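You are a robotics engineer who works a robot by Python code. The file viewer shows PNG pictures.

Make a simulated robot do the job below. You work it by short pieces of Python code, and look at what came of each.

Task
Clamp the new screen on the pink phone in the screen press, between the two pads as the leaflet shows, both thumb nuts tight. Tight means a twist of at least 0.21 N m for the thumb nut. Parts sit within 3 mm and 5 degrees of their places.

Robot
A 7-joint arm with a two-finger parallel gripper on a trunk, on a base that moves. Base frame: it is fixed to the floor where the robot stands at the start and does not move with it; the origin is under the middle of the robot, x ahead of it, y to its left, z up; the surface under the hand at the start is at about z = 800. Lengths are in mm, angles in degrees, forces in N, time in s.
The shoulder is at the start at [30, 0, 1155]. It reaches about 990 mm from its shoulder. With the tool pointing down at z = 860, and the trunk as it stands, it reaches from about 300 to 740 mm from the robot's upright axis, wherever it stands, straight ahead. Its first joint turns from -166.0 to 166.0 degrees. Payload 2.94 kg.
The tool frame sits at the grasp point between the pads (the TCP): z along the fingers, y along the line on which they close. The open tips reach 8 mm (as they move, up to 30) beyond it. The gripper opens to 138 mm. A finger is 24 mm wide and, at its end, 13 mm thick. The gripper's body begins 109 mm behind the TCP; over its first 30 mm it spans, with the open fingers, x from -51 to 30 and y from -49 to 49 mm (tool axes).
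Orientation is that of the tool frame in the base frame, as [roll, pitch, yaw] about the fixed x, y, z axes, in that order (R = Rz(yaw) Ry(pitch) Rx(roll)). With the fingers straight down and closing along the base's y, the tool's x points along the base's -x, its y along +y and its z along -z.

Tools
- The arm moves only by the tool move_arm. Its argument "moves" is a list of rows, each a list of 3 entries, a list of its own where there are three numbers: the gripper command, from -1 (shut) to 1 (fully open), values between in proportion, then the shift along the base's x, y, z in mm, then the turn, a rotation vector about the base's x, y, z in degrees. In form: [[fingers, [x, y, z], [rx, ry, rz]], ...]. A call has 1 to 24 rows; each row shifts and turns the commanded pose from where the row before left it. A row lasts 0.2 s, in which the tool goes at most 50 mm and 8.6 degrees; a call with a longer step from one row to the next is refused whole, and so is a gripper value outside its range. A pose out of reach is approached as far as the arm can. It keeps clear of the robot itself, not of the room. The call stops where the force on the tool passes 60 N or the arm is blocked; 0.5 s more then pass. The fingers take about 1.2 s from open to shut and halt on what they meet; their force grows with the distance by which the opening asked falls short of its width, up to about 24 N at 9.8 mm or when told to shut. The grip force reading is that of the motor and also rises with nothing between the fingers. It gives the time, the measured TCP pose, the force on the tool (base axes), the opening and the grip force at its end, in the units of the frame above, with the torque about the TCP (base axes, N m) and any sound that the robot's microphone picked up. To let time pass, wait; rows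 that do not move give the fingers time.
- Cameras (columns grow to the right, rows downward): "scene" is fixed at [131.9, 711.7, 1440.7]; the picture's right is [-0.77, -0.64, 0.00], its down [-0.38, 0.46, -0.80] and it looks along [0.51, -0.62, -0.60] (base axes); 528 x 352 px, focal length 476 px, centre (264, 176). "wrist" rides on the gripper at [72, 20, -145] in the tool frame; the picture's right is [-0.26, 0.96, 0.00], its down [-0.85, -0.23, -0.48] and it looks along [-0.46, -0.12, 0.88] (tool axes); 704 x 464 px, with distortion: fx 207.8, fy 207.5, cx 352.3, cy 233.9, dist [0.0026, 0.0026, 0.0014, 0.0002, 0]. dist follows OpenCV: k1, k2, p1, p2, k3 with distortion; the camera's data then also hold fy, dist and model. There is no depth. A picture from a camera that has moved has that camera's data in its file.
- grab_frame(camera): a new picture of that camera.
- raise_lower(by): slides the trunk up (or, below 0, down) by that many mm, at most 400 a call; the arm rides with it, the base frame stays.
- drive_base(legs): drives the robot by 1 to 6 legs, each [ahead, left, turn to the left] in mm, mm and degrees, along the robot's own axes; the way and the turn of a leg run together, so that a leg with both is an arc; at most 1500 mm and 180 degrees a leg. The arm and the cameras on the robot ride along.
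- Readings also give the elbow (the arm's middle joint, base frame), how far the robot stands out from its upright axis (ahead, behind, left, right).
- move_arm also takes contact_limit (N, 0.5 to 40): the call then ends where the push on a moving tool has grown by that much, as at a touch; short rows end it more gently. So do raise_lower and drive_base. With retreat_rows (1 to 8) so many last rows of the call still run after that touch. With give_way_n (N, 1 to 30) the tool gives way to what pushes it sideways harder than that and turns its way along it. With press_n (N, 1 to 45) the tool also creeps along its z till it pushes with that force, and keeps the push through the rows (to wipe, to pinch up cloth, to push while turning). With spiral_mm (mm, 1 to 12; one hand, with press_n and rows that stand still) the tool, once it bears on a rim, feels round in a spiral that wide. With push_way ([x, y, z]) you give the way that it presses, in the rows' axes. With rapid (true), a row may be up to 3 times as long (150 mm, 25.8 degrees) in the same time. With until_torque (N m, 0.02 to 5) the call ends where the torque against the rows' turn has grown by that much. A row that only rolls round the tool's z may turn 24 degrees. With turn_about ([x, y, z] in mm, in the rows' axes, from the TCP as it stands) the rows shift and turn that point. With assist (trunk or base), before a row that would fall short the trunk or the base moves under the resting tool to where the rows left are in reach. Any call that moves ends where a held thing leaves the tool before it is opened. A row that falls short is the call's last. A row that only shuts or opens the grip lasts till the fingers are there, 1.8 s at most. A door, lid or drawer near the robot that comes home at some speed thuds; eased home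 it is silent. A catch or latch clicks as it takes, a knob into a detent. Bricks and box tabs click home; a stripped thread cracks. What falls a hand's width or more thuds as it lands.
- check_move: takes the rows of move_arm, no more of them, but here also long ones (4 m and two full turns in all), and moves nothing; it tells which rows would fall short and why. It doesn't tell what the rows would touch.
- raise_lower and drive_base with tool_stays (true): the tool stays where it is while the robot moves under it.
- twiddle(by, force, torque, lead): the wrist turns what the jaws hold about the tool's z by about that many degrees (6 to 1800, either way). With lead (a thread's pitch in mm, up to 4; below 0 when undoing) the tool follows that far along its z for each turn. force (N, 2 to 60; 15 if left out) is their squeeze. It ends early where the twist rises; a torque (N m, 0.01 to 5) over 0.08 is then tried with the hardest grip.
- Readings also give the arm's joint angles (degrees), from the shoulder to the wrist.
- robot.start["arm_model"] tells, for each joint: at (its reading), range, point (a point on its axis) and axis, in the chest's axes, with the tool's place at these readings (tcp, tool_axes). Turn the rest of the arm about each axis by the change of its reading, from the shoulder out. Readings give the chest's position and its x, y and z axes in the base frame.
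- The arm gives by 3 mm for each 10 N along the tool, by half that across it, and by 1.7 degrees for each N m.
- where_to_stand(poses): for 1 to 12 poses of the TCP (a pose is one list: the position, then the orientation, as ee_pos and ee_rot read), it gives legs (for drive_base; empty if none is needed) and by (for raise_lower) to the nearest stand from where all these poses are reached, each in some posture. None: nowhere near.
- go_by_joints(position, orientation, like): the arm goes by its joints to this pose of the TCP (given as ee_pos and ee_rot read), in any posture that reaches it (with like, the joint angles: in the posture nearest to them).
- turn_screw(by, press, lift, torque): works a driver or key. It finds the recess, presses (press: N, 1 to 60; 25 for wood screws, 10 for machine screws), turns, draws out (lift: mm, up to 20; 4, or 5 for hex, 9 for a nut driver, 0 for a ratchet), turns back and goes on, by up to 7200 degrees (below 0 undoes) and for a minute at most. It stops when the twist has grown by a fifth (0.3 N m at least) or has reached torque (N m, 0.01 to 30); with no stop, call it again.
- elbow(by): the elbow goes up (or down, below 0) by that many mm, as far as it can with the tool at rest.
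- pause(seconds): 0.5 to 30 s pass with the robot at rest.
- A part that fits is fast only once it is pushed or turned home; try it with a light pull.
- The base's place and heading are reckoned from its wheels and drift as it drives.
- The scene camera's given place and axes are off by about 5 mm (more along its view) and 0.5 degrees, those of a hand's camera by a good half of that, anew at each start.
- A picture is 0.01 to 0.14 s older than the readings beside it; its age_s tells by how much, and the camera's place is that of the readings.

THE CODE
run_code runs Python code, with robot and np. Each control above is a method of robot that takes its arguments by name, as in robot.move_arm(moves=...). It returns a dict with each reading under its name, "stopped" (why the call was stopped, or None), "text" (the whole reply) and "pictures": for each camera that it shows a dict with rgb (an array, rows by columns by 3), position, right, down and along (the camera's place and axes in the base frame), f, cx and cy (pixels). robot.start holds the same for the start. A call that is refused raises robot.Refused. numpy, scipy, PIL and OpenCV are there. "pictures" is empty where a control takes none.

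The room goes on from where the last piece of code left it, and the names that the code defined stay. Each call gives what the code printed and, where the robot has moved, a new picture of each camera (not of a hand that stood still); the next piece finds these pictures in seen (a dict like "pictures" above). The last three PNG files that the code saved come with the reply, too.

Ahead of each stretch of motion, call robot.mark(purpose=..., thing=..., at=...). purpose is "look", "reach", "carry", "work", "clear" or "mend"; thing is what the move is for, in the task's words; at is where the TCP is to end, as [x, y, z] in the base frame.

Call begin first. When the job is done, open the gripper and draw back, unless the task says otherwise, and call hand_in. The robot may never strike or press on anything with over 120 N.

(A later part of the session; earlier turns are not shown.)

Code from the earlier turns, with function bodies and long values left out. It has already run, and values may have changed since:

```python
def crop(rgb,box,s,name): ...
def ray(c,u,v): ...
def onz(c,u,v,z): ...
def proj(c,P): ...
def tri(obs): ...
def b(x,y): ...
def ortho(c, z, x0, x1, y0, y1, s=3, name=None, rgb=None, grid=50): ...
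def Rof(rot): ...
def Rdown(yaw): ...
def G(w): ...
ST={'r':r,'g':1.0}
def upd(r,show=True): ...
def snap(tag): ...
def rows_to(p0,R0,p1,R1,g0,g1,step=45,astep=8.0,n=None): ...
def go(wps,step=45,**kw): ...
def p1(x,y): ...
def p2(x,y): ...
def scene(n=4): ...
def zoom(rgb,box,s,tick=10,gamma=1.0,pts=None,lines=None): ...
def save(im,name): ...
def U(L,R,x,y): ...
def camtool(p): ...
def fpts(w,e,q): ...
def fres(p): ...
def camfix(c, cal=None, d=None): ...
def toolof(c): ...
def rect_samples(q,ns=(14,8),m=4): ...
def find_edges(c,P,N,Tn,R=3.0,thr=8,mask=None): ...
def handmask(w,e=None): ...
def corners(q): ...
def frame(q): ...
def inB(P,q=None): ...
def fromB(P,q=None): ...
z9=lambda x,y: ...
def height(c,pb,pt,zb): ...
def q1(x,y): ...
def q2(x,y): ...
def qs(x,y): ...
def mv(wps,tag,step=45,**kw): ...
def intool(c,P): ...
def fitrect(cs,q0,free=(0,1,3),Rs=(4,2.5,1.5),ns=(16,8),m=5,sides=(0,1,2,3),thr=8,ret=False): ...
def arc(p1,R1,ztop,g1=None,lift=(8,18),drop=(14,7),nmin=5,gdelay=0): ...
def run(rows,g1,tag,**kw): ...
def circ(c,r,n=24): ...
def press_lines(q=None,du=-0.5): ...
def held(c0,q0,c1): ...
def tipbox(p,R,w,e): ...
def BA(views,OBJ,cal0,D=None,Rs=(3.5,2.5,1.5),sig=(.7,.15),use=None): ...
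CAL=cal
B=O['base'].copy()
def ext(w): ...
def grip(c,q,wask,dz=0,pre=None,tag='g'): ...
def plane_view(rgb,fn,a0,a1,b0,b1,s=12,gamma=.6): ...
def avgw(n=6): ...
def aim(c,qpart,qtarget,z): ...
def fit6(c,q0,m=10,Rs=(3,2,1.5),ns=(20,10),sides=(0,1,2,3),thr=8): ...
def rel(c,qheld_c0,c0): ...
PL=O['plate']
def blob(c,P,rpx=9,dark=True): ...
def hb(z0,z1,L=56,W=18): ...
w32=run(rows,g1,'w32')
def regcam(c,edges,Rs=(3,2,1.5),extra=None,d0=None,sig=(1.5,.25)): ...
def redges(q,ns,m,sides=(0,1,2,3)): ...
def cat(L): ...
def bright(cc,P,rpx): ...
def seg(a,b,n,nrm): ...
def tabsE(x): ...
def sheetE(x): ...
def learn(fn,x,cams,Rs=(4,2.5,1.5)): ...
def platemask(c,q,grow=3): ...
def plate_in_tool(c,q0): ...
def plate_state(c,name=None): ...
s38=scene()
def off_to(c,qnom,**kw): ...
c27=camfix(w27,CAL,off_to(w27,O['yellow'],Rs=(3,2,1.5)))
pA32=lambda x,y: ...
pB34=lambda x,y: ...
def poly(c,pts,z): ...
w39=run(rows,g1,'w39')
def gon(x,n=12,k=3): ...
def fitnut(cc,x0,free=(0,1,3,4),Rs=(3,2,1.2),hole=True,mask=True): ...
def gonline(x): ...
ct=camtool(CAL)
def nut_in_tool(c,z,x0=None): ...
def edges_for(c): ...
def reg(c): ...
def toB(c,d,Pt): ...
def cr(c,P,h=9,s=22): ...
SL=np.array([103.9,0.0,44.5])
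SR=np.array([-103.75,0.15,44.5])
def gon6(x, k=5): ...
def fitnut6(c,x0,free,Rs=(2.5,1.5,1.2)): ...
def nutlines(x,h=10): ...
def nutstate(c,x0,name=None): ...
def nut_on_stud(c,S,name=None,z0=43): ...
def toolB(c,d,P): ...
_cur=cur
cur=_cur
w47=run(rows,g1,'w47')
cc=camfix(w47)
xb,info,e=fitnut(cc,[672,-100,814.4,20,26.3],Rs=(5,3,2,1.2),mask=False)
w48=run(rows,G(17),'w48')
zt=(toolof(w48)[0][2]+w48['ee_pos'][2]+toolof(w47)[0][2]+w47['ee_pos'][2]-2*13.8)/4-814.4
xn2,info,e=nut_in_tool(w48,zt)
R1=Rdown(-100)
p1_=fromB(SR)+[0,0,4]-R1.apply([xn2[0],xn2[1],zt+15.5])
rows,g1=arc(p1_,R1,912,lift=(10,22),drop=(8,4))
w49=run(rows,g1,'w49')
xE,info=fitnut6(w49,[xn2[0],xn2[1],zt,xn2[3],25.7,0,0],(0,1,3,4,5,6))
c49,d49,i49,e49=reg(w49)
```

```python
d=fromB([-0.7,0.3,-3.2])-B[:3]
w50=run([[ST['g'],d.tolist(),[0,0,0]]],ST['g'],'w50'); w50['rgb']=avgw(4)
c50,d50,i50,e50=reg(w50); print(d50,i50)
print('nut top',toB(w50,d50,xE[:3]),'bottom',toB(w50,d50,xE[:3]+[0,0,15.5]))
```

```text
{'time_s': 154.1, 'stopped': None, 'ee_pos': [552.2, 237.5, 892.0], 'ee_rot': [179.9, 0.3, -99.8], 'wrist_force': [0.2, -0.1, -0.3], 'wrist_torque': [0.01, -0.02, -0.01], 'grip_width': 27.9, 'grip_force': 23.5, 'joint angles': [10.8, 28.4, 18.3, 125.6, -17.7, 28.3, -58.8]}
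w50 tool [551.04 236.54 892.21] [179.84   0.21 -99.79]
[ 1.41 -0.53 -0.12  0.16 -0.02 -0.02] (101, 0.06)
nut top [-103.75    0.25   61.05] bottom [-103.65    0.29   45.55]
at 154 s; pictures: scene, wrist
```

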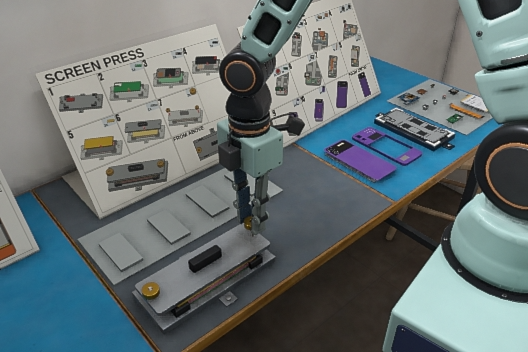

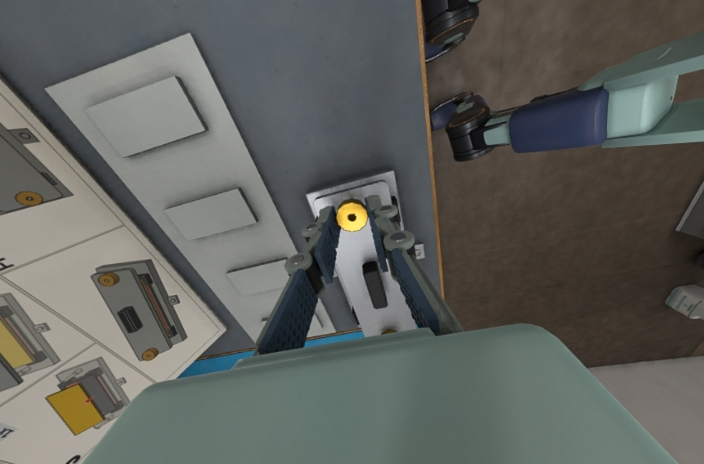

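```python
rows=[[ST['g'],[0,0,-1.5],[0,0,0]]]*3+[[ST['g'],[0,0,-3],[0,0,0]]]*3+[[ST['g'],[0,0,-1.5],[0,0,0]]]*4
w51=run(rows,ST['g'],'w51',contact_limit=4); w51['rgb']=avgw(6)
_=nut_on_stud(w51,SR,'a.png',z0=45)
```

```text
{'time_s': 156.4, 'stopped': "stopped in row 9: the force on the tool changed by as much as was asked; the commanded pose now lies on the row's line, as far along as the tool got", 'ee_pos': [553.7, 236.6, 876.7], 'ee_rot': [179.9, 0.3, -99.9], 'wrist_force': [0.6, -0.4, 0.8], 'wrist_torque': [0.01, -0.03, -0.02], 'grip_width': 27.9, 'grip_force': 23.2, 'joint angles': [9.6, 30.6, 16.9, 125.6, -19.0, 26.1, -57.7]}
w51 tool [551.62 235.24 877.31] [179.95   0.26 -99.78]
time_s: 156.4
ee_pos: [553.7, 236.6, 876.7]
ee_rot: [179.9, 0.3, -99.9]
wrist_force: [0.6, -0.4, 0.8]
wrist_torque: [0.01, -0.03, -0.02]
grip_width: 27.9
grip_force: 23.2
joint angles: [9.6, 30.6, 16.9, 125.6, -19.0, 26.1, -57.7]
elbow: [376.6, 175.4, 1451.0]
joints allow a turn about the tool's z of: [300.0, -160.0]
trunk travel left (down, up): [-375.0, 78.0]
robot x, y, heading: [136.7, 197.4, 0.3]
stands out: [466.0, 283.0, 283.0, 283.0]
chest position: [138.9, 199.0, 1154.2]
chest axes: [[1.0, 0.0042, 0.0], [-0.0042, 1.0, 0.0], [0.0, 0.0, 1.0]]
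stopped in row 9: the force on the tool changed by as much as was asked; the commanded pose now lies on the row's line, as far along as the tool got
reg [ 1.06 -0.09 -0.29  0.19  0.02 -0.02] (101, 0.05) | stud [-104.29    0.01   44.5 ] | nut top [-104.3    -0.06   44.96] spin 21.1 size 25.7 (36, 0.06) | stud in tool [ 1.09 -0.1  20.31]
at 156 s; pictures: scene, wrist, a.png
```

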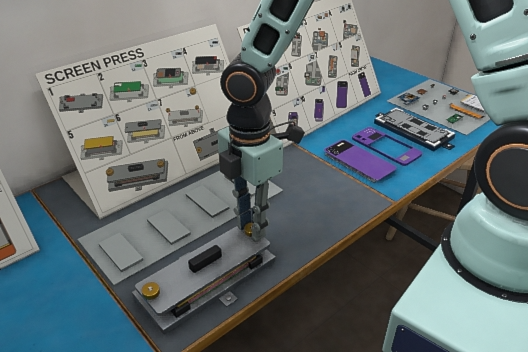

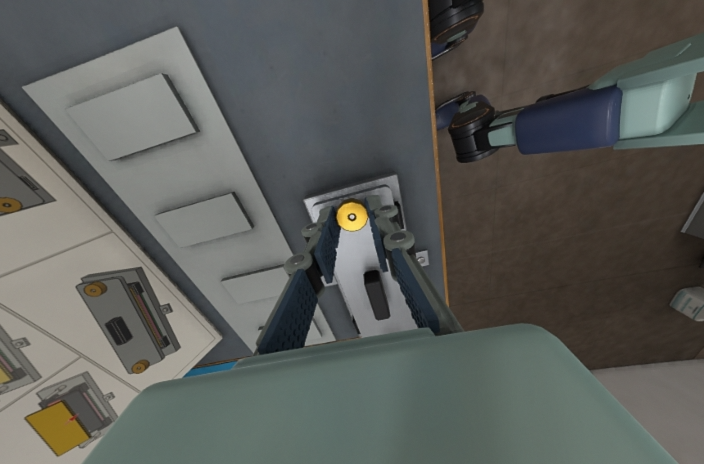

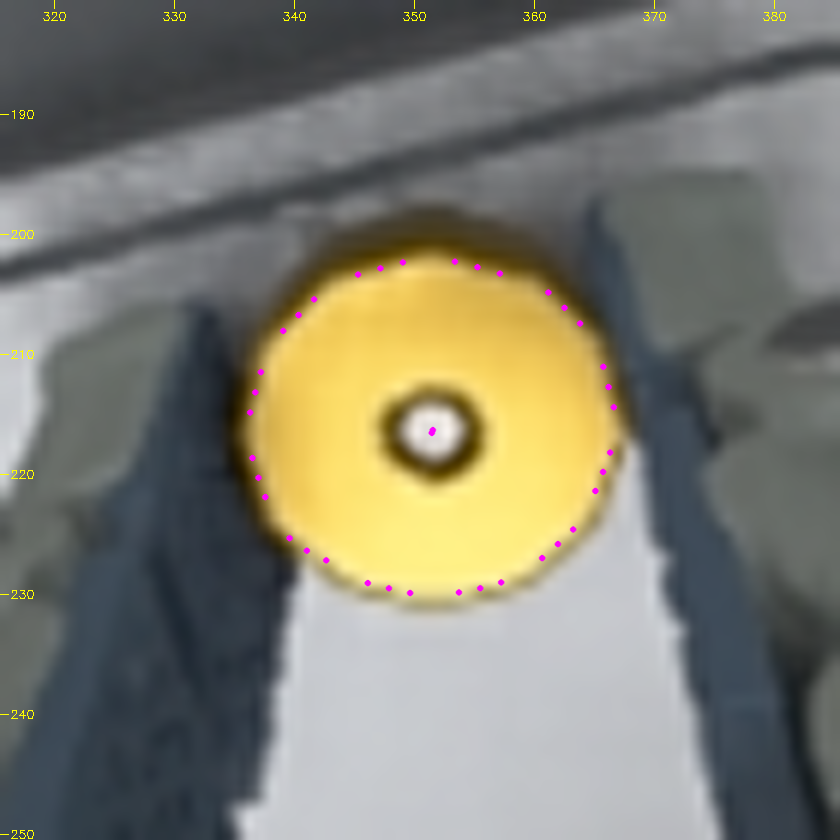

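```python
robot.mark(purpose="work",thing="thumb nut",at=[552,236,873])
r=robot.twiddle(by=1700,force=15,torque=0.3,lead=1.0); upd(r); print(r['text']); ST['g']=G(r['grip_width'])
w52=snap('w52'); w52['rgb']=avgw(6); print(toolof(w52)[0],toolof(w52)[1].as_euler('xyz',degrees=True))
_=nut_on_stud(w52,SR,'a.png',z0=41.5)
s52=scene(6); save(np.hstack([zoom(s['rgb'],(125,260,195,330),11,10,gamma=.7) for s in (s38,s52)]),'c.png')
```

```text
{'time_s': 222.6, 'stopped': None, 'ee_pos': [553.1, 235.6, 873.3], 'ee_rot': [-179.6, -1.1, -20.7], 'wrist_force': [-0.5, 0.3, -0.3], 'wrist_torque': [-0.01, -0.01, -0.02], 'grip_width': 42.0, 'grip_force': 0.1, 'joint angles': [-45.4, 40.0, -46.8, 126.6, 54.3, 34.9, 159.0]}
time_s: 222.6
ee_pos: [553.1, 235.6, 873.3]
ee_rot: [-179.6, -1.1, -20.7]
wrist_force: [-0.5, 0.3, -0.3]
mean force: [-0.06, -0.19, -0.02]
wrist_torque: [-0.01, -0.01, -0.02]
grip_width: 42.0
grip_force: 0.1
joint angles: [-45.4, 40.0, -46.8, 126.6, 54.3, 34.9, 159.0]
elbow: [362.9, 358.5, 1416.9]
trunk travel left (down, up): [-375.0, 78.0]
robot x, y, heading: [136.7, 197.4, 0.3]
stands out: [495.0, 283.0, 283.0, 283.0]
chest position: [138.8, 199.0, 1154.2]
chest axes: [[1.0, 0.0042, 0.0], [-0.0042, 1.0, 0.0], [0.0, 0.0, 1.0]]
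fingers rolled: 1360.0
strokes: 8
[553.07 235.09 872.34] [-179.6    -1.22  -20.68]
reg [-0.6  -2.17 -1.64  0.45 -0.1  -0.06] (151, 0.11) | stud [-105.02   -0.99   44.5 ] | nut top [-104.96   -1.02   41.25] spin 9.8 size 25.22 (36, 0.05) | stud in tool [ 0.46  0.27 14.05]
at 223 s; pictures: scene, wrist, a.png, c.png
```

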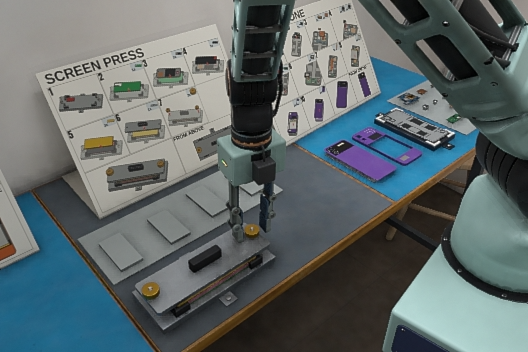

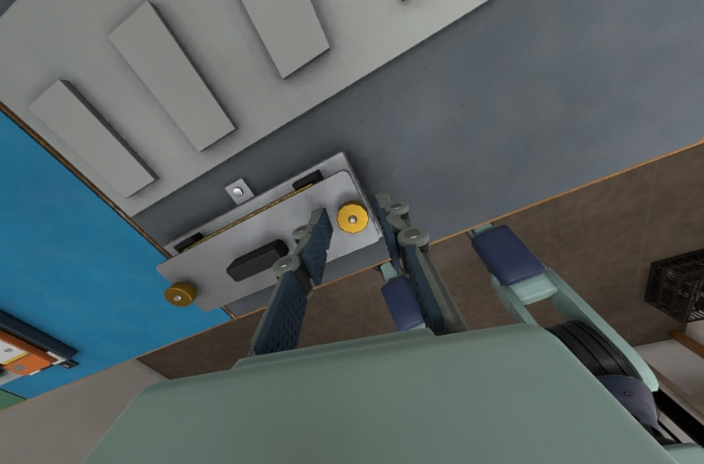

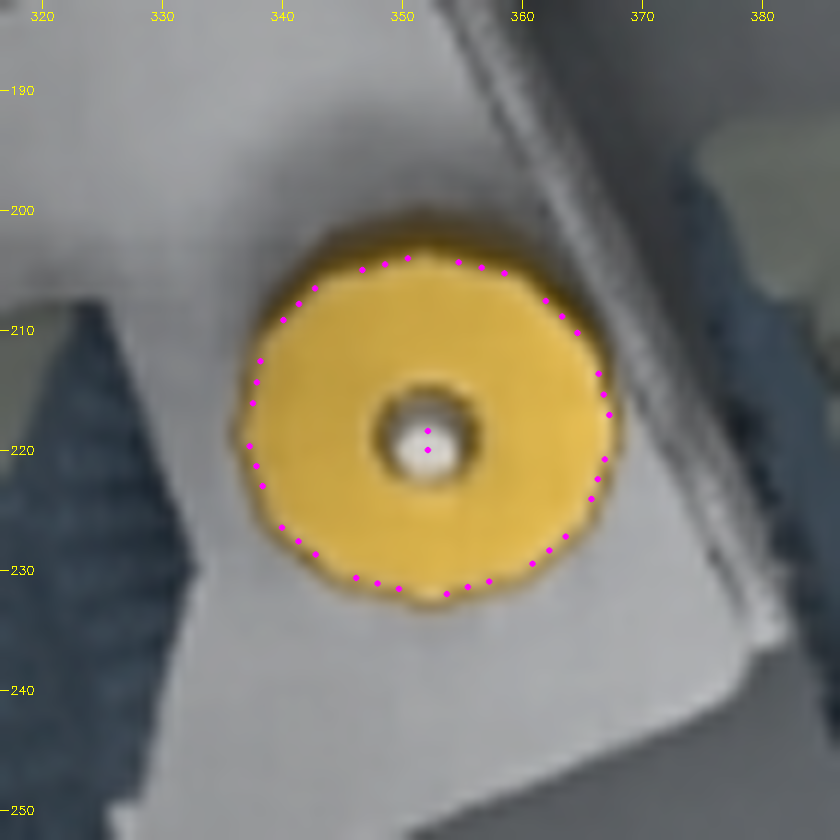

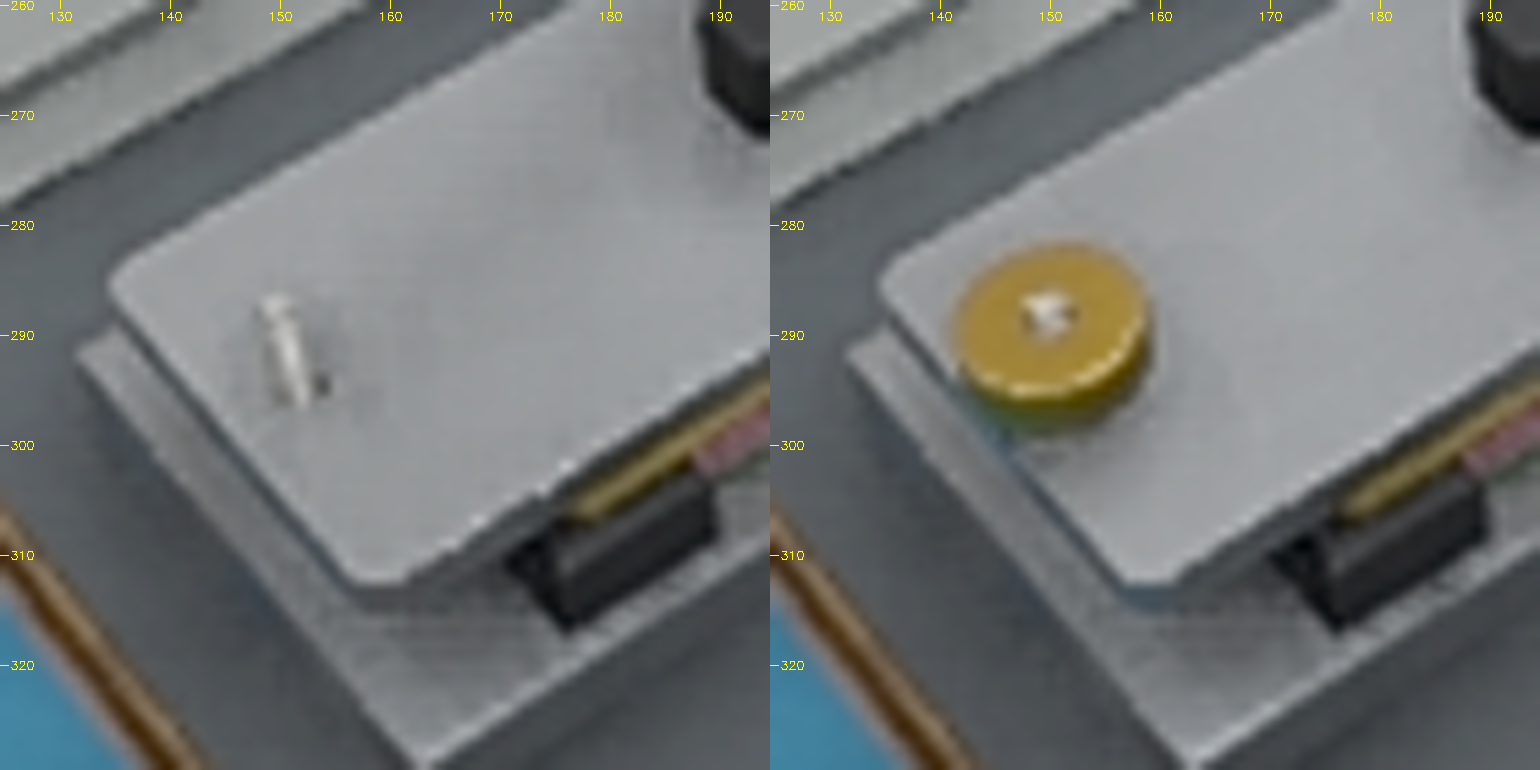

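```python
print({k:v for k,v in r.items() if k not in ('pictures','text')})
```

```text
{'stopped': None, 'time_s': 222.6, 'ee_pos': [553.1, 235.6, 873.3], 'ee_rot': [-179.6, -1.1, -20.7], 'wrist_force': [-0.5, 0.3, -0.3], 'mean force': [-0.06, -0.19, -0.02], 'wrist_torque': [-0.01, -0.01, -0.02], 'grip_width': 42.0, 'grip_force': 0.1, 'joint angles': [-45.4, 40.0, -46.8, 126.6, 54.3, 34.9, 159.0], 'elbow': [362.9, 358.5, 1416.9], 'trunk travel left (down, up)': [-375.0, 78.0], 'robot x, y, heading': [136.7, 197.4, 0.3], 'stands out': [495.0, 283.0, 283.0, 283.0], 'chest position': [138.8, 199.0, 1154.2], 'chest axes': [[1.0, 0.0042, 0.0], [-0.0042, 1.0, 0.0], [0.0, 0.0, 1.0]], 'fingers rolled': 1360.0, 'strokes': 8}
at 223 s; pictures: none, as the robot has not moved
```

```python
r=robot.twiddle(by=360,force=15,torque=0.3,lead=1.0); upd(r); print(r['text']); ST['g']=G(r['grip_width'])
w53=snap('w53'); w53['rgb']=avgw(6); print(toolof(w53)[0],toolof(w53)[1].as_euler('xyz',degrees=True))
_=nut_on_stud(w53,SR,'a.png',z0=41)
s53=scene(6); save(np.hstack([zoom(s['rgb'],(125,260,195,330),11,10,gamma=.7) for s in (s52,s53)]),'c.png')
```

```text
{'time_s': 253.1, 'stopped': 'it turns too hard, or the strokes slip, at about 0.21 N m', 'ee_pos': [552.6, 235.8, 870.2], 'ee_rot': [179.1, 0.1, 105.2], 'wrist_force': [0.1, -0.3, 0.6], 'wrist_torque': [0.0, -0.02, -0.02], 'grip_width': 42.4, 'grip_force': 0.0, 'joint angles': [-21.3, 31.3, -18.3, 126.3, 23.0, 24.6, 59.6]}
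time_s: 253.1
ee_pos: [552.6, 235.8, 870.2]
ee_rot: [179.1, 0.1, 105.2]
wrist_force: [0.1, -0.3, 0.6]
mean force: [-0.22, -0.03, 0.16]
wrist_torque: [0.0, -0.02, -0.02]
grip_width: 42.4
grip_force: 0.0
joint angles: [-21.3, 31.3, -18.3, 126.3, 23.0, 24.6, 59.6]
elbow: [369.9, 269.4, 1446.5]
trunk travel left (down, up): [-375.0, 78.0]
robot x, y, heading: [136.7, 197.4, 0.3]
stands out: [466.0, 283.0, 283.0, 283.0]
chest position: [138.8, 199.0, 1154.2]
chest axes: [[1.0, 0.0042, 0.0], [-0.0042, 1.0, 0.0], [0.0, 0.0, 1.0]]
fingers rolled: 183.0
strokes: 4
stopped: it turns too hard, or the strokes slip, at about 0.21 N m
[552.49 236.47 870.81] [179.09   0.08 105.14]
reg [ 0.38 -2.05  0.99  0.14  0.11  0.05] (117, 0.14) | stud [-103.49   -0.14   44.5 ] | nut top [-103.51   -0.02   40.79] spin 7.5 size 25.98 (36, 0.14) | stud in tool [ 0.55  0.15 14.7 ]
at 253 s; pictures: scene, wrist, a.png, c.png
```

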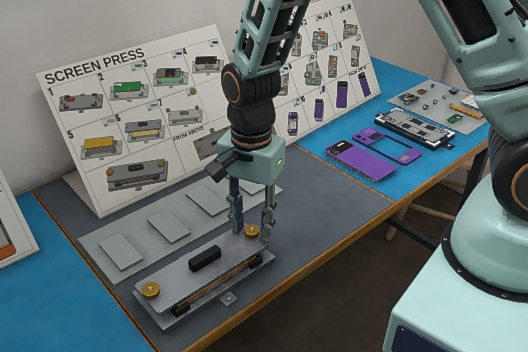

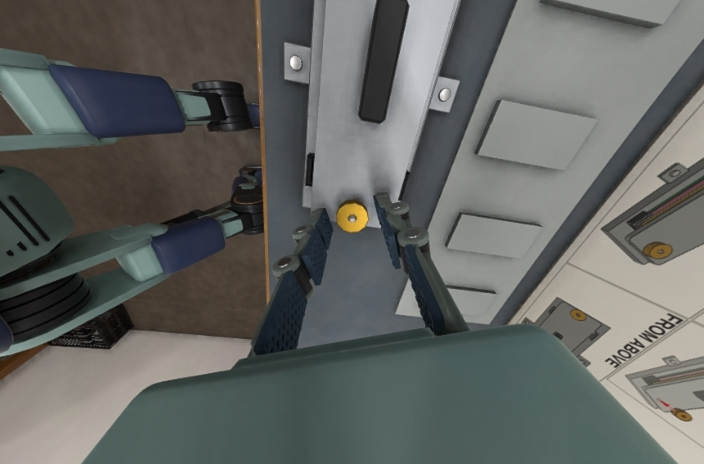

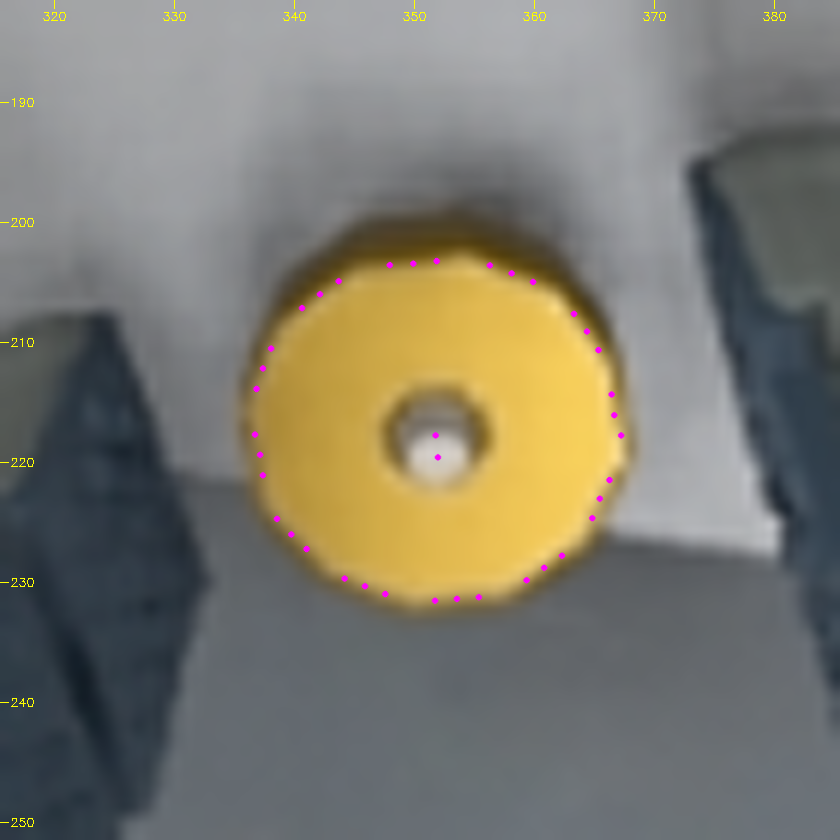

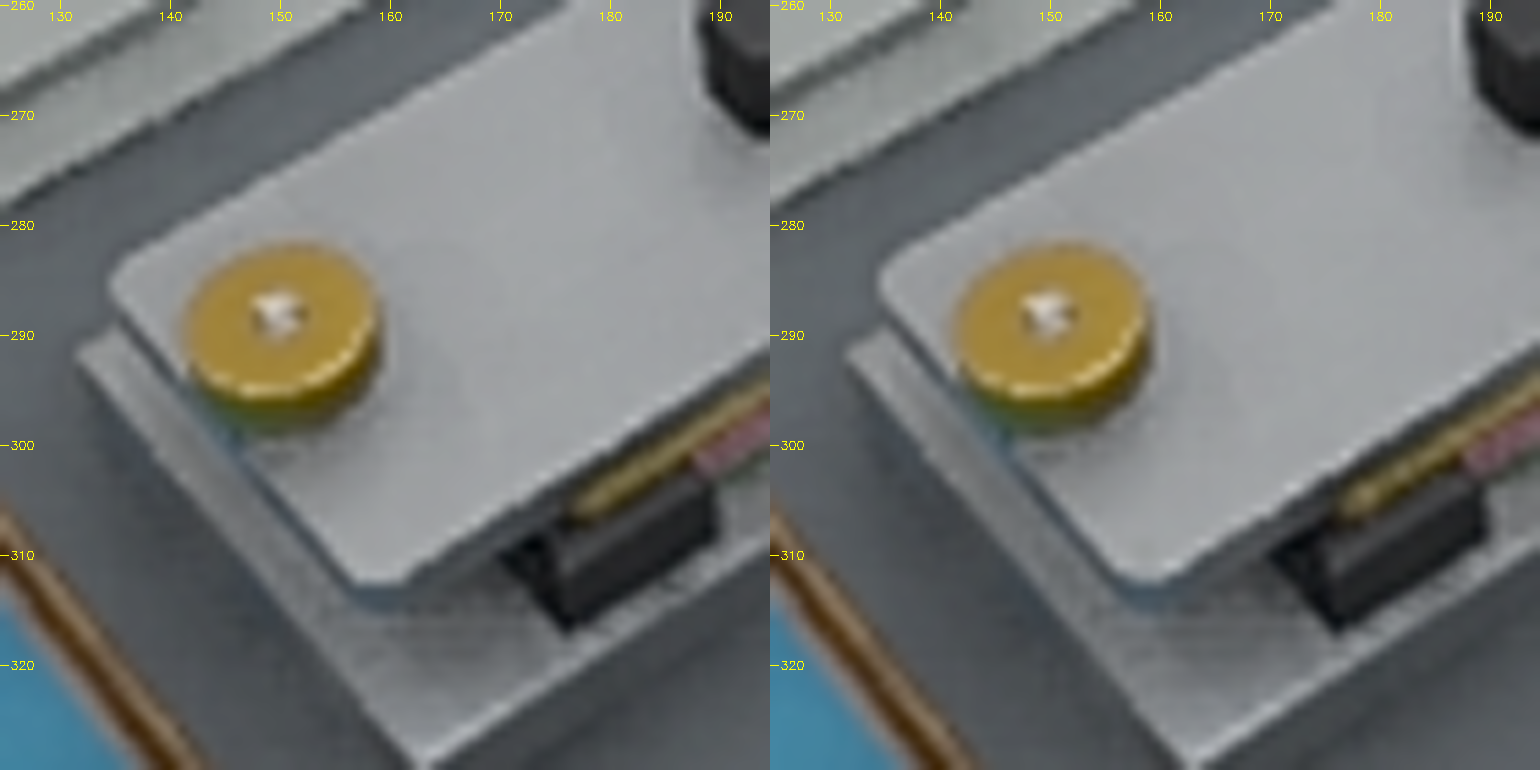

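```python
def spin(c,x0=None):
    best=None
    for a0 in (0,10,20):
        x,info,ee=fitnut(dict(ct,rgb=c['rgb'],w=c['w']),[0.5,0.1,18.4,a0,25.9],free=(0,1,3,4),Rs=(3,2,1.2),mask=False)
        if best is None or info[1]<best[1][1]: best=(x,info)
    x=best[0]; yaw=toolof(c)[1].as_euler('xyz',degrees=True)[2]
    return round((yaw-x[3])%30,1),round(x[3]%30,1),x[:2].round(2),round(yaw,1)
print('open',spin(w53))
r=upd(robot.move_arm(moves=[[-1,[0,0,0],[0,0,0]]])); ST['g']=-1.0
w54=snap('w54'); print('shut',spin(w54))
r=upd(robot.move_arm(moves=[[-1,[0,0,0],[0,0,-1.5]]]*4,until_torque=0.3)); w55=snap('w55'); print(spin(w55))
```

```text
open (np.float64(5.0), np.float64(10.2), array([ 0.56, -0.01]), np.float64(105.1))
{'time_s': 253.9, 'stopped': None, 'ee_pos': [552.6, 235.8, 870.1], 'ee_rot': [179.1, 0.1, 105.2], 'wrist_force': [0.4, -1.2, 0.9], 'wrist_torque': [0.03, 0.03, -0.02], 'grip_width': 25.9, 'grip_force': 23.7, 'joint angles': [-21.3, 31.3, -18.3, 126.3, 23.0, 24.6, 59.6]}
shut (np.float64(5.4), np.float64(9.8), array([ 0.6 , -0.14]), np.float64(105.1))
{'time_s': 255.9, 'stopped': None, 'ee_pos': [552.6, 235.8, 870.1], 'ee_rot': [179.1, 0.1, 99.6], 'wrist_force': [-0.7, -0.4, -0.2], 'wrist_torque': [-0.01, 0.01, 0.19], 'grip_width': 25.9, 'grip_force': 24.3, 'joint angles': [-22.6, 31.5, -19.8, 126.2, 24.6, 25.0, 63.9]}
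(np.float64(1.3), np.float64(8.2), array([ 0.63, -0.13]), np.float64(99.4))
at 256 s; pictures: scene, wrist
```

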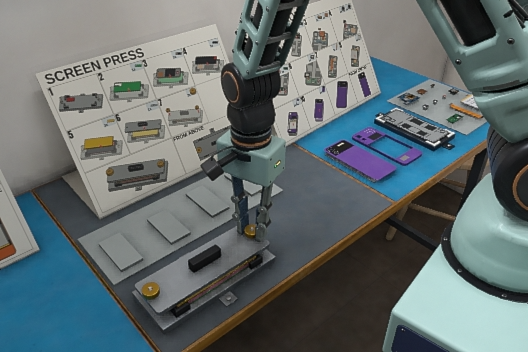

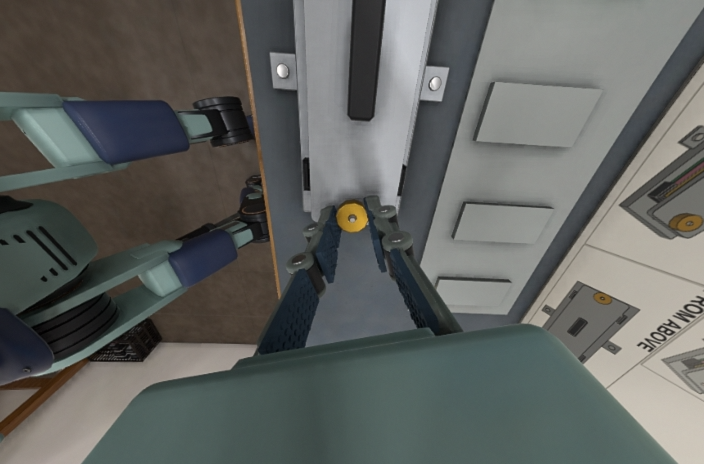

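```python
r=upd(robot.move_arm(moves=[[-1,[0,0,0],[0,0,-2]]]*8,until_torque=0.1)); w56=snap('w56'); print(spin(w56))
print(r['text'])
```

```text
{'time_s': 260.9, 'stopped': 'stopped in row 2: the torque grew by the amount asked; the commanded pose is now the measured one', 'ee_pos': [552.6, 235.8, 870.1], 'ee_rot': [179.3, 0.1, 98.7], 'wrist_force': [-0.3, 0.1, 0.5], 'wrist_torque': [0.03, -0.01, -0.09], 'grip_width': 25.9, 'grip_force': 23.5, 'joint angles': [-22.9, 31.6, -20.1, 126.2, 24.8, 25.2, 64.6]}
(np.float64(1.0), np.float64(7.7), array([ 0.64, -0.14]), np.float64(98.7))
time_s: 260.9
ee_pos: [552.6, 235.8, 870.1]
ee_rot: [179.3, 0.1, 98.7]
wrist_force: [-0.3, 0.1, 0.5]
wrist_torque: [0.03, -0.01, -0.09]
grip_width: 25.9
grip_force: 23.5
joint angles: [-22.9, 31.6, -20.1, 126.2, 24.8, 25.2, 64.6]
elbow: [374.5, 272.7, 1446.0]
joints allow a turn about the tool's z of: [140.0, -320.0]
trunk travel left (down, up): [-375.0, 78.0]
robot x, y, heading: [136.7, 197.4, 0.3]
stands out: [464.0, 283.0, 283.0, 283.0]
chest position: [138.8, 199.0, 1154.2]
chest axes: [[1.0, 0.0042, 0.0], [-0.0042, 1.0, 0.0], [0.0, 0.0, 1.0]]
stopped in row 2: the torque grew by the amount asked; the commanded pose is now the measured one
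at 261 s; pictures: scene, wrist
```

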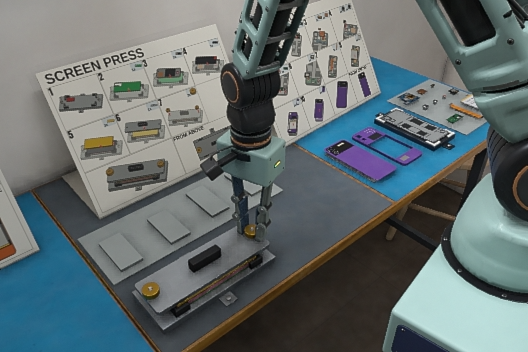

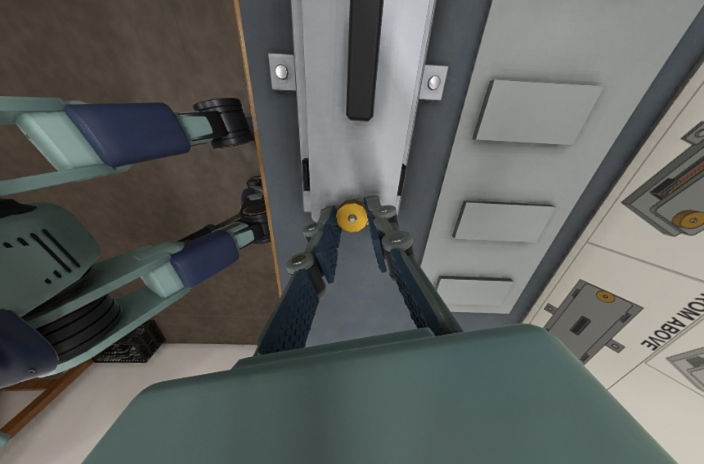

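```python
r=upd(robot.move_arm(moves=[[-1,[0,0,0],[0,0,-1]]]*4)); t=[r['wrist_torque'][2]]
r=upd(robot.pause(seconds=0.5)); t.append(r['wrist_torque'][2])
w57=snap('w57'); print(t,spin(w57))
```

```text
{'time_s': 266.3, 'stopped': None, 'ee_pos': [552.6, 235.8, 870.1], 'ee_rot': [179.4, 0.2, 95.1], 'wrist_force': [-0.7, -0.1, 0.2], 'wrist_torque': [0.03, 0.03, 0.24], 'grip_width': 25.9, 'grip_force': 24.0, 'joint angles': [-23.8, 31.8, -21.0, 126.2, 25.8, 25.4, 67.4]}
{'time_s': 266.8, 'stopped': None, 'ee_pos': [552.6, 235.8, 870.1], 'ee_rot': [179.3, 0.1, 94.9], 'wrist_force': [-0.1, 0.2, -0.2], 'wrist_torque': [0.03, 0.01, 0.08], 'grip_width': 25.9, 'grip_force': 24.0, 'joint angles': [-23.8, 31.8, -21.1, 126.1, 25.8, 25.4, 67.5]}
[0.24, 0.08] (np.float64(27.5), np.float64(7.4), array([ 0.65, -0.15]), np.float64(94.9))
at 267 s; pictures: scene, wrist
```

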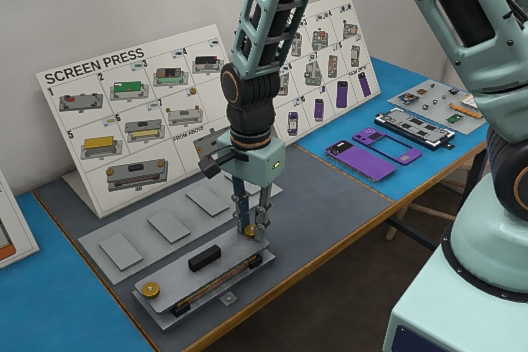

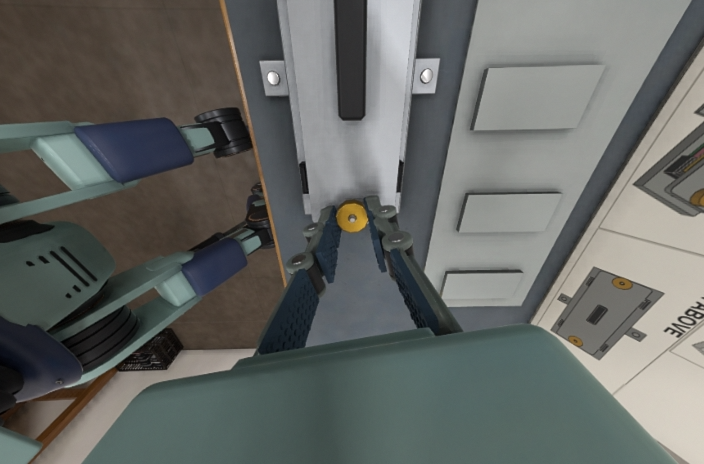

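```python
r=upd(robot.move_arm(moves=[[-1,[0,0,0],[0,0,-2]]]*3+[[-1,[0,0,0],[0,0,-1]]]*2))
w58=snap('w58'); print(r['wrist_torque'],spin(w58), [l for l in r['text'].split('\n') if 'ound' in l or 'eard' in l])
```

```text
{'time_s': 268.0, 'stopped': None, 'ee_pos': [552.6, 235.8, 870.1], 'ee_rot': [179.4, 0.1, 87.2], 'wrist_force': [0.2, 0.5, -0.4], 'wrist_torque': [-0.01, 0.01, 0.2], 'grip_width': 25.9, 'grip_force': 23.9, 'joint angles': [-25.5, 32.2, -23.0, 126.1, 28.0, 25.9, 73.5]}
[-0.01, 0.01, 0.2] (np.float64(19.0), np.float64(8.0), array([ 0.63, -0.16]), np.float64(87.0)) []
at 268 s; pictures: scene, wrist
```

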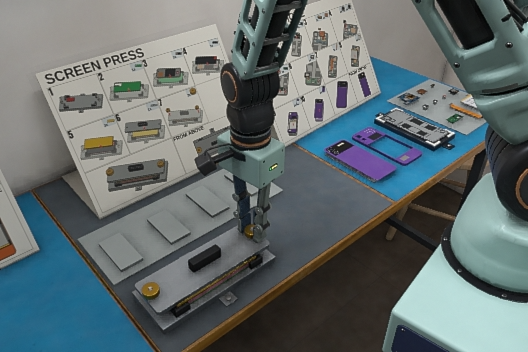

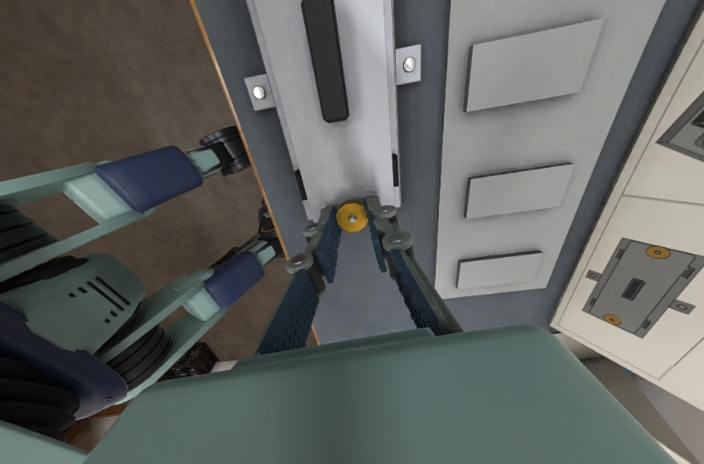

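```python
r=upd(robot.move_arm(moves=[[-1,[0,0,0],[0,0,-3]]]*15,until_torque=0.28))
w59=snap('w59'); print(r['wrist_torque'],spin(w59)); print(r['text'])
```

```text
{'time_s': 271.4, 'stopped': None, 'ee_pos': [552.6, 236.0, 870.0], 'ee_rot': [179.6, 0.1, 42.4], 'wrist_force': [-0.7, -0.4, 0.9], 'wrist_torque': [0.0, 0.01, 0.3], 'grip_width': 25.9, 'grip_force': 24.1, 'joint angles': [-35.0, 35.2, -34.0, 125.8, 39.6, 29.7, 108.4]}
[0.0, 0.01, 0.3] (np.float64(2.3), np.float64(10.1), array([ 0.55, -0.07]), np.float64(42.4))
time_s: 271.4
ee_pos: [552.6, 236.0, 870.0]
ee_rot: [179.6, 0.1, 42.4]
wrist_force: [-0.7, -0.4, 0.9]
wrist_torque: [0.0, 0.01, 0.3]
grip_width: 25.9
grip_force: 24.1
joint angles: [-35.0, 35.2, -34.0, 125.8, 39.6, 29.7, 108.4]
elbow: [369.0, 317.0, 1433.1]
joints allow a turn about the tool's z of: [90.0, -360.0]
trunk travel left (down, up): [-375.0, 78.0]
robot x, y, heading: [136.7, 197.3, 0.3]
stands out: [503.0, 283.0, 283.0, 283.0]
chest position: [138.8, 199.0, 1154.2]
chest axes: [[1.0, 0.0042, 0.0], [-0.0042, 1.0, 0.0], [0.0, 0.0, 1.0]]
at 271 s; pictures: scene, wrist
```

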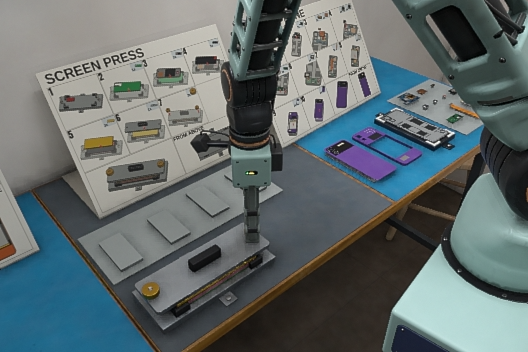

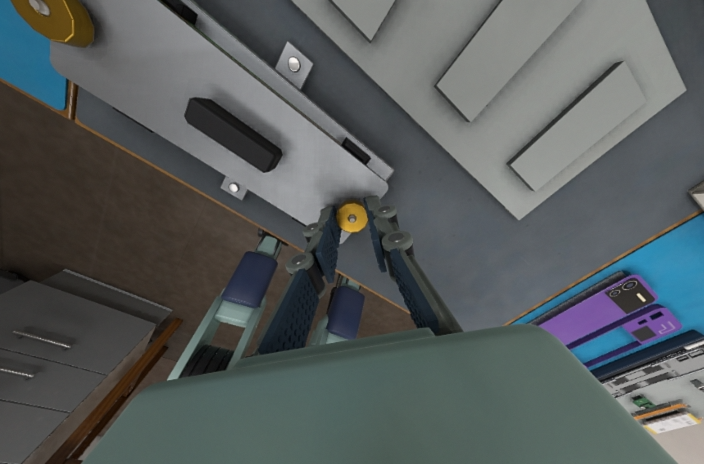

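```python
robot.mark(purpose="clear",thing="thumb nut",at=[553,236,898])
r=upd(robot.move_arm(moves=[[G(42),[0,0,0],[0,0,0]]])); ST['g']=G(42)
w60=snap('w60'); w60['rgb']=avgw(4); _=nut_on_stud(w60,SR,z0=40.6)
robot.mark(purpose="reach",thing="thumb nut",at=[586,440,873])
Pl=fromB(SL)
rows,g1=arc([Pl[0],Pl[1],881],-164.1,904,lift=(10,18),drop=(13,7))
print(len(rows),np.sum([r_[2] for r_ in rows],0))
w61=run(rows,g1,'w61'); w61['rgb']=avgw(4)
N61,x61,d61=nut_on_stud(w61,SL,'a.png',z0=41.7)
```

```text
{'time_s': 271.9, 'stopped': None, 'ee_pos': [552.7, 236.0, 870.1], 'ee_rot': [179.1, 0.0, 42.0], 'wrist_force': [-0.7, 0.3, 0.0], 'wrist_torque': [-0.02, -0.01, -0.01], 'grip_width': 42.4, 'grip_force': 0.1, 'joint angles': [-35.6, 35.2, -34.3, 126.0, 39.7, 29.2, 109.1]}
reg [ 1.21 -3.08 -0.47  0.7  -0.02 -0.15] (103, 0.13) | stud [-103.47   -0.88   44.5 ] | nut top [-103.48   -0.89   41.02] spin 4.7 size 25.81 (36, 0.06) | stud in tool [ 1.18 -0.07 13.41]
23 [ -0.5    1.18 153.98]
{'time_s': 277.0, 'stopped': None, 'ee_pos': [586.1, 440.0, 881.4], 'ee_rot': [-179.5, 0.0, -164.2], 'wrist_force': [-0.1, -0.1, -0.5], 'wrist_torque': [0.03, -0.02, 0.01], 'grip_width': 42.4, 'grip_force': 0.0, 'joint angles': [-30.1, 38.3, -0.1, 105.7, -0.7, 36.1, 15.0]}
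w61 tool [587.14 439.67 881.87] [-179.53    0.08 -164.19]
reg [-0.81 -0.92  0.28  0.1  -0.06 -0.01] (126, 0.08) | stud [103.63   0.84  44.5 ] | nut top [103.35   0.79  44.1 ] spin 24.2 size 27.05 (36, 0.09) | stud in tool [ 0.71  1.34 25.3 ]
at 277 s; pictures: scene, wrist, a.png
```

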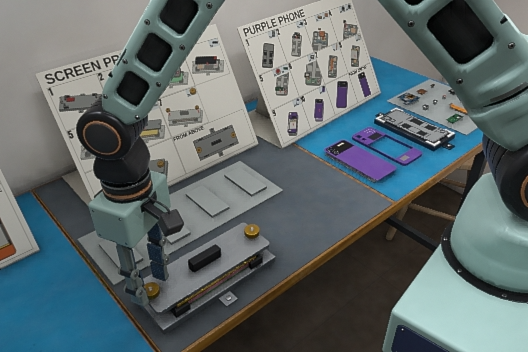

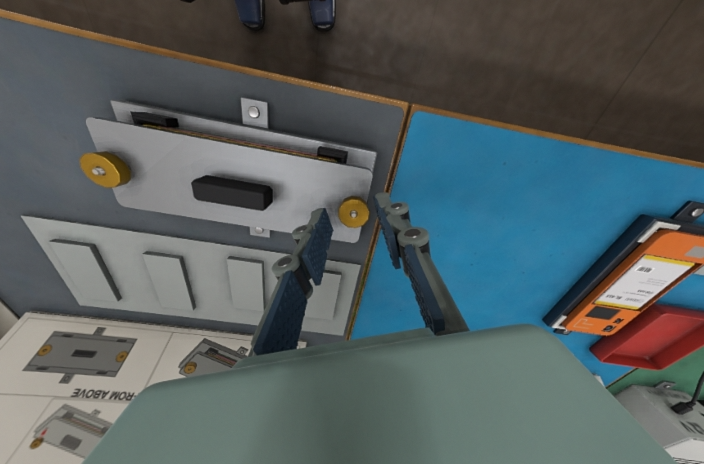

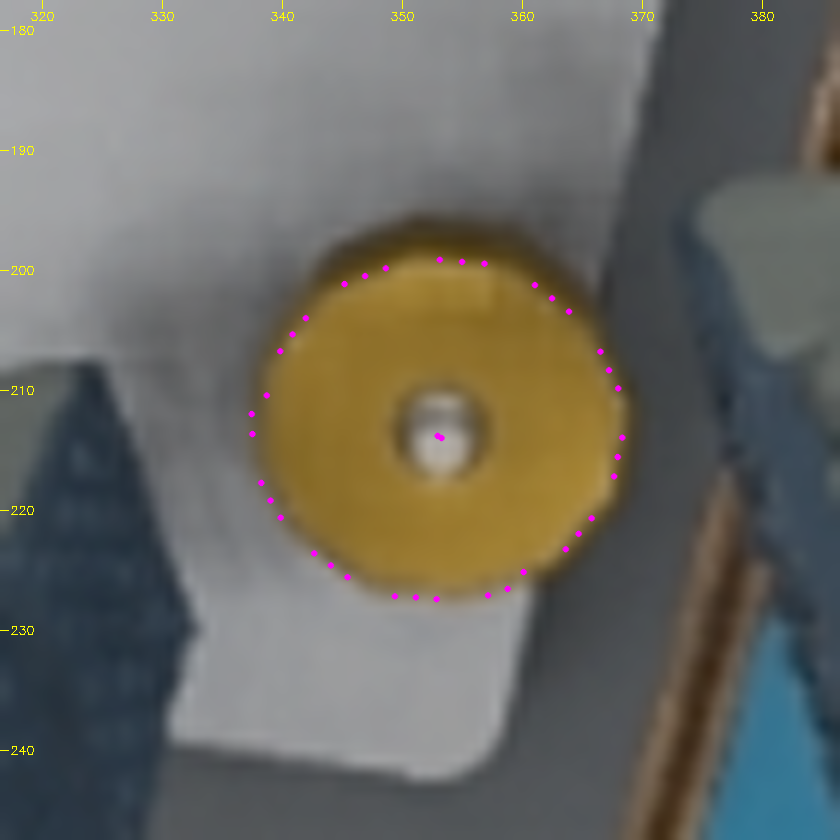

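```python
p,R=cur(); d=R.apply([0.2,1.0,0])
rows=[[ST['g'],[d[0],d[1],-6],[0,0,0]],[G(38),[0,0,-3.4],[0,0,0]],[-1,[0,0,0],[0,0,0]]]
w62=run(rows,-1.0,'w62'); print(spin(w62))
robot.mark(purpose="work",thing="thumb nut",at=[586,440,872])
rows=[[-1,[0,0,0],[0,0,-a]] for a in [10]+[16]*10+[10]]
try:
    w63=run(rows,-1.0,'w63',until_torque=0.25)
except robot.Refused as e:
    print('refused',e)
    w63=run([[-1,[0,0,-0.02],[0,0,-180/22]]]*22,-1.0,'w63',until_torque=0.25)
print(spin(w63))
```

```text
{'time_s': 278.5, 'stopped': None, 'ee_pos': [585.6, 441.6, 869.9], 'ee_rot': [-179.6, 0.0, -164.2], 'wrist_force': [-0.2, 0.3, 0.8], 'wrist_torque': [0.01, -0.01, -0.06], 'grip_width': 26.0, 'grip_force': 23.4, 'joint angles': [-30.2, 39.6, -0.1, 105.6, -0.6, 34.9, 15.1]}
w62 tool [585.77 441.41 871.58] [-179.55   -0.07 -164.21]
(np.float64(21.4), np.float64(24.4), array([-0.65, -0.33]), np.float64(-164.2))
{'time_s': 281.7, 'stopped': None, 'ee_pos': [585.8, 441.4, 869.4], 'ee_rot': [-179.5, -0.1, 15.6], 'wrist_force': [-0.4, -0.2, -2.5], 'wrist_torque': [0.05, -0.04, 0.01], 'grip_width': 26.0, 'grip_force': 23.5, 'joint angles': [-60.7, 47.6, -40.8, 106.0, 45.0, 43.8, 159.5]}
w63 tool [585.32 440.8  870.58] [-179.63   -0.12   15.51]
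(np.float64(23.5), np.float64(22.0), array([-0.42, -0.32]), np.float64(15.5))
at 282 s; pictures: scene, wrist
```

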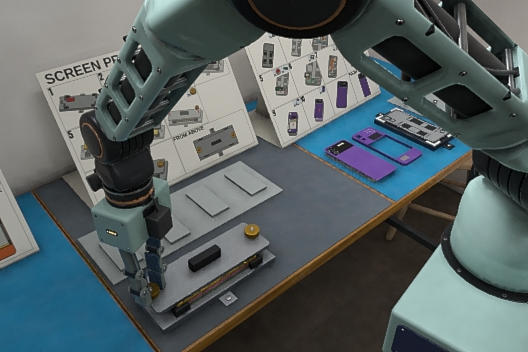

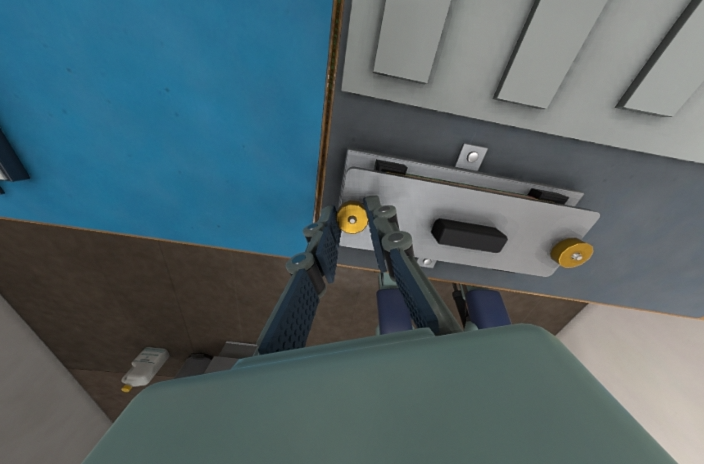

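```python
rows=[[G(38),[0,0,0],[0,0,0]],[G(38),[0,0,0.8],[0,0,0]]]+[[G(38),[0,0,0],[0,0,a]] for a in [13.5]+[24]*12+[13.5]]+[[-1,[0,0,0],[0,0,0]]]
rows=[[g_,s_,[0,0,min(t_[2],23.9)]] for g_,s_,t_ in rows]
w64=run(rows,-1.0,'w64'); print(spin(w64))
assert 25<ST['r']['grip_width']<28.5
rows=[[-1,[0,0,0],[0,0,-a]] for a in [10]+[15]*10+[10,10,6,4]]
w65=run(rows,-1.0,'w65',until_torque=0.27); print(spin(w65))
```

```text
{'time_s': 286.8, 'stopped': None, 'ee_pos': [585.9, 440.8, 873.8], 'ee_rot': [-179.9, 0.0, -30.2], 'wrist_force': [0.6, -0.2, 2.3], 'wrist_torque': [0.0, 0.07, 0.04], 'grip_width': 26.0, 'grip_force': 24.6, 'joint angles': [-5.2, 44.0, 32.0, 105.8, -34.9, 40.2, -92.1]}
w64 tool [586.45 441.43 873.6 ] [-179.95   -0.1   -30.25]
(np.float64(23.0), np.float64(6.7), array([0.75, 0.06]), np.float64(-30.2))
{'time_s': 289.2, 'stopped': 'stopped in row 10: the torque grew by the amount asked; the commanded pose is now the measured one', 'ee_pos': [586.7, 440.5, 872.3], 'ee_rot': [179.9, 0.0, -153.1], 'wrist_force': [0.9, -1.6, 0.6], 'wrist_torque': [0.04, 0.01, -0.03], 'grip_width': 27.9, 'grip_force': 23.9, 'joint angles': [-27.3, 39.4, 3.2, 105.5, -3.3, 35.2, 5.8]}
w65 tool [587.09 439.65 872.55] [ 179.88   -0.01 -153.06]
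time_s: 289.2
ee_pos: [586.7, 440.5, 872.3]
ee_rot: [179.9, 0.0, -153.1]
wrist_force: [0.9, -1.6, 0.6]
wrist_torque: [0.04, 0.01, -0.03]
grip_width: 27.9
grip_force: 23.9
joint angles: [-27.3, 39.4, 3.2, 105.5, -3.3, 35.2, 5.8]
elbow: [395.8, 316.7, 1413.3]
joints allow a turn about the tool's z of: [220.0, -220.0]
trunk travel left (down, up): [-375.0, 78.0]
robot x, y, heading: [136.8, 197.4, 0.3]
stands out: [504.0, 283.0, 297.0, 283.0]
chest position: [138.8, 199.2, 1154.3]
chest axes: [[1.0, 0.0042, 0.0001], [-0.0042, 1.0, -0.0003], [-0.0001, 0.0003, 1.0]]
stopped in row 10: the torque grew by the amount asked; the commanded pose is now the measured one
(np.float64(6.1), np.float64(20.9), array([1.77, 0.09]), np.float64(-153.1))
at 289 s; pictures: scene, wrist
```

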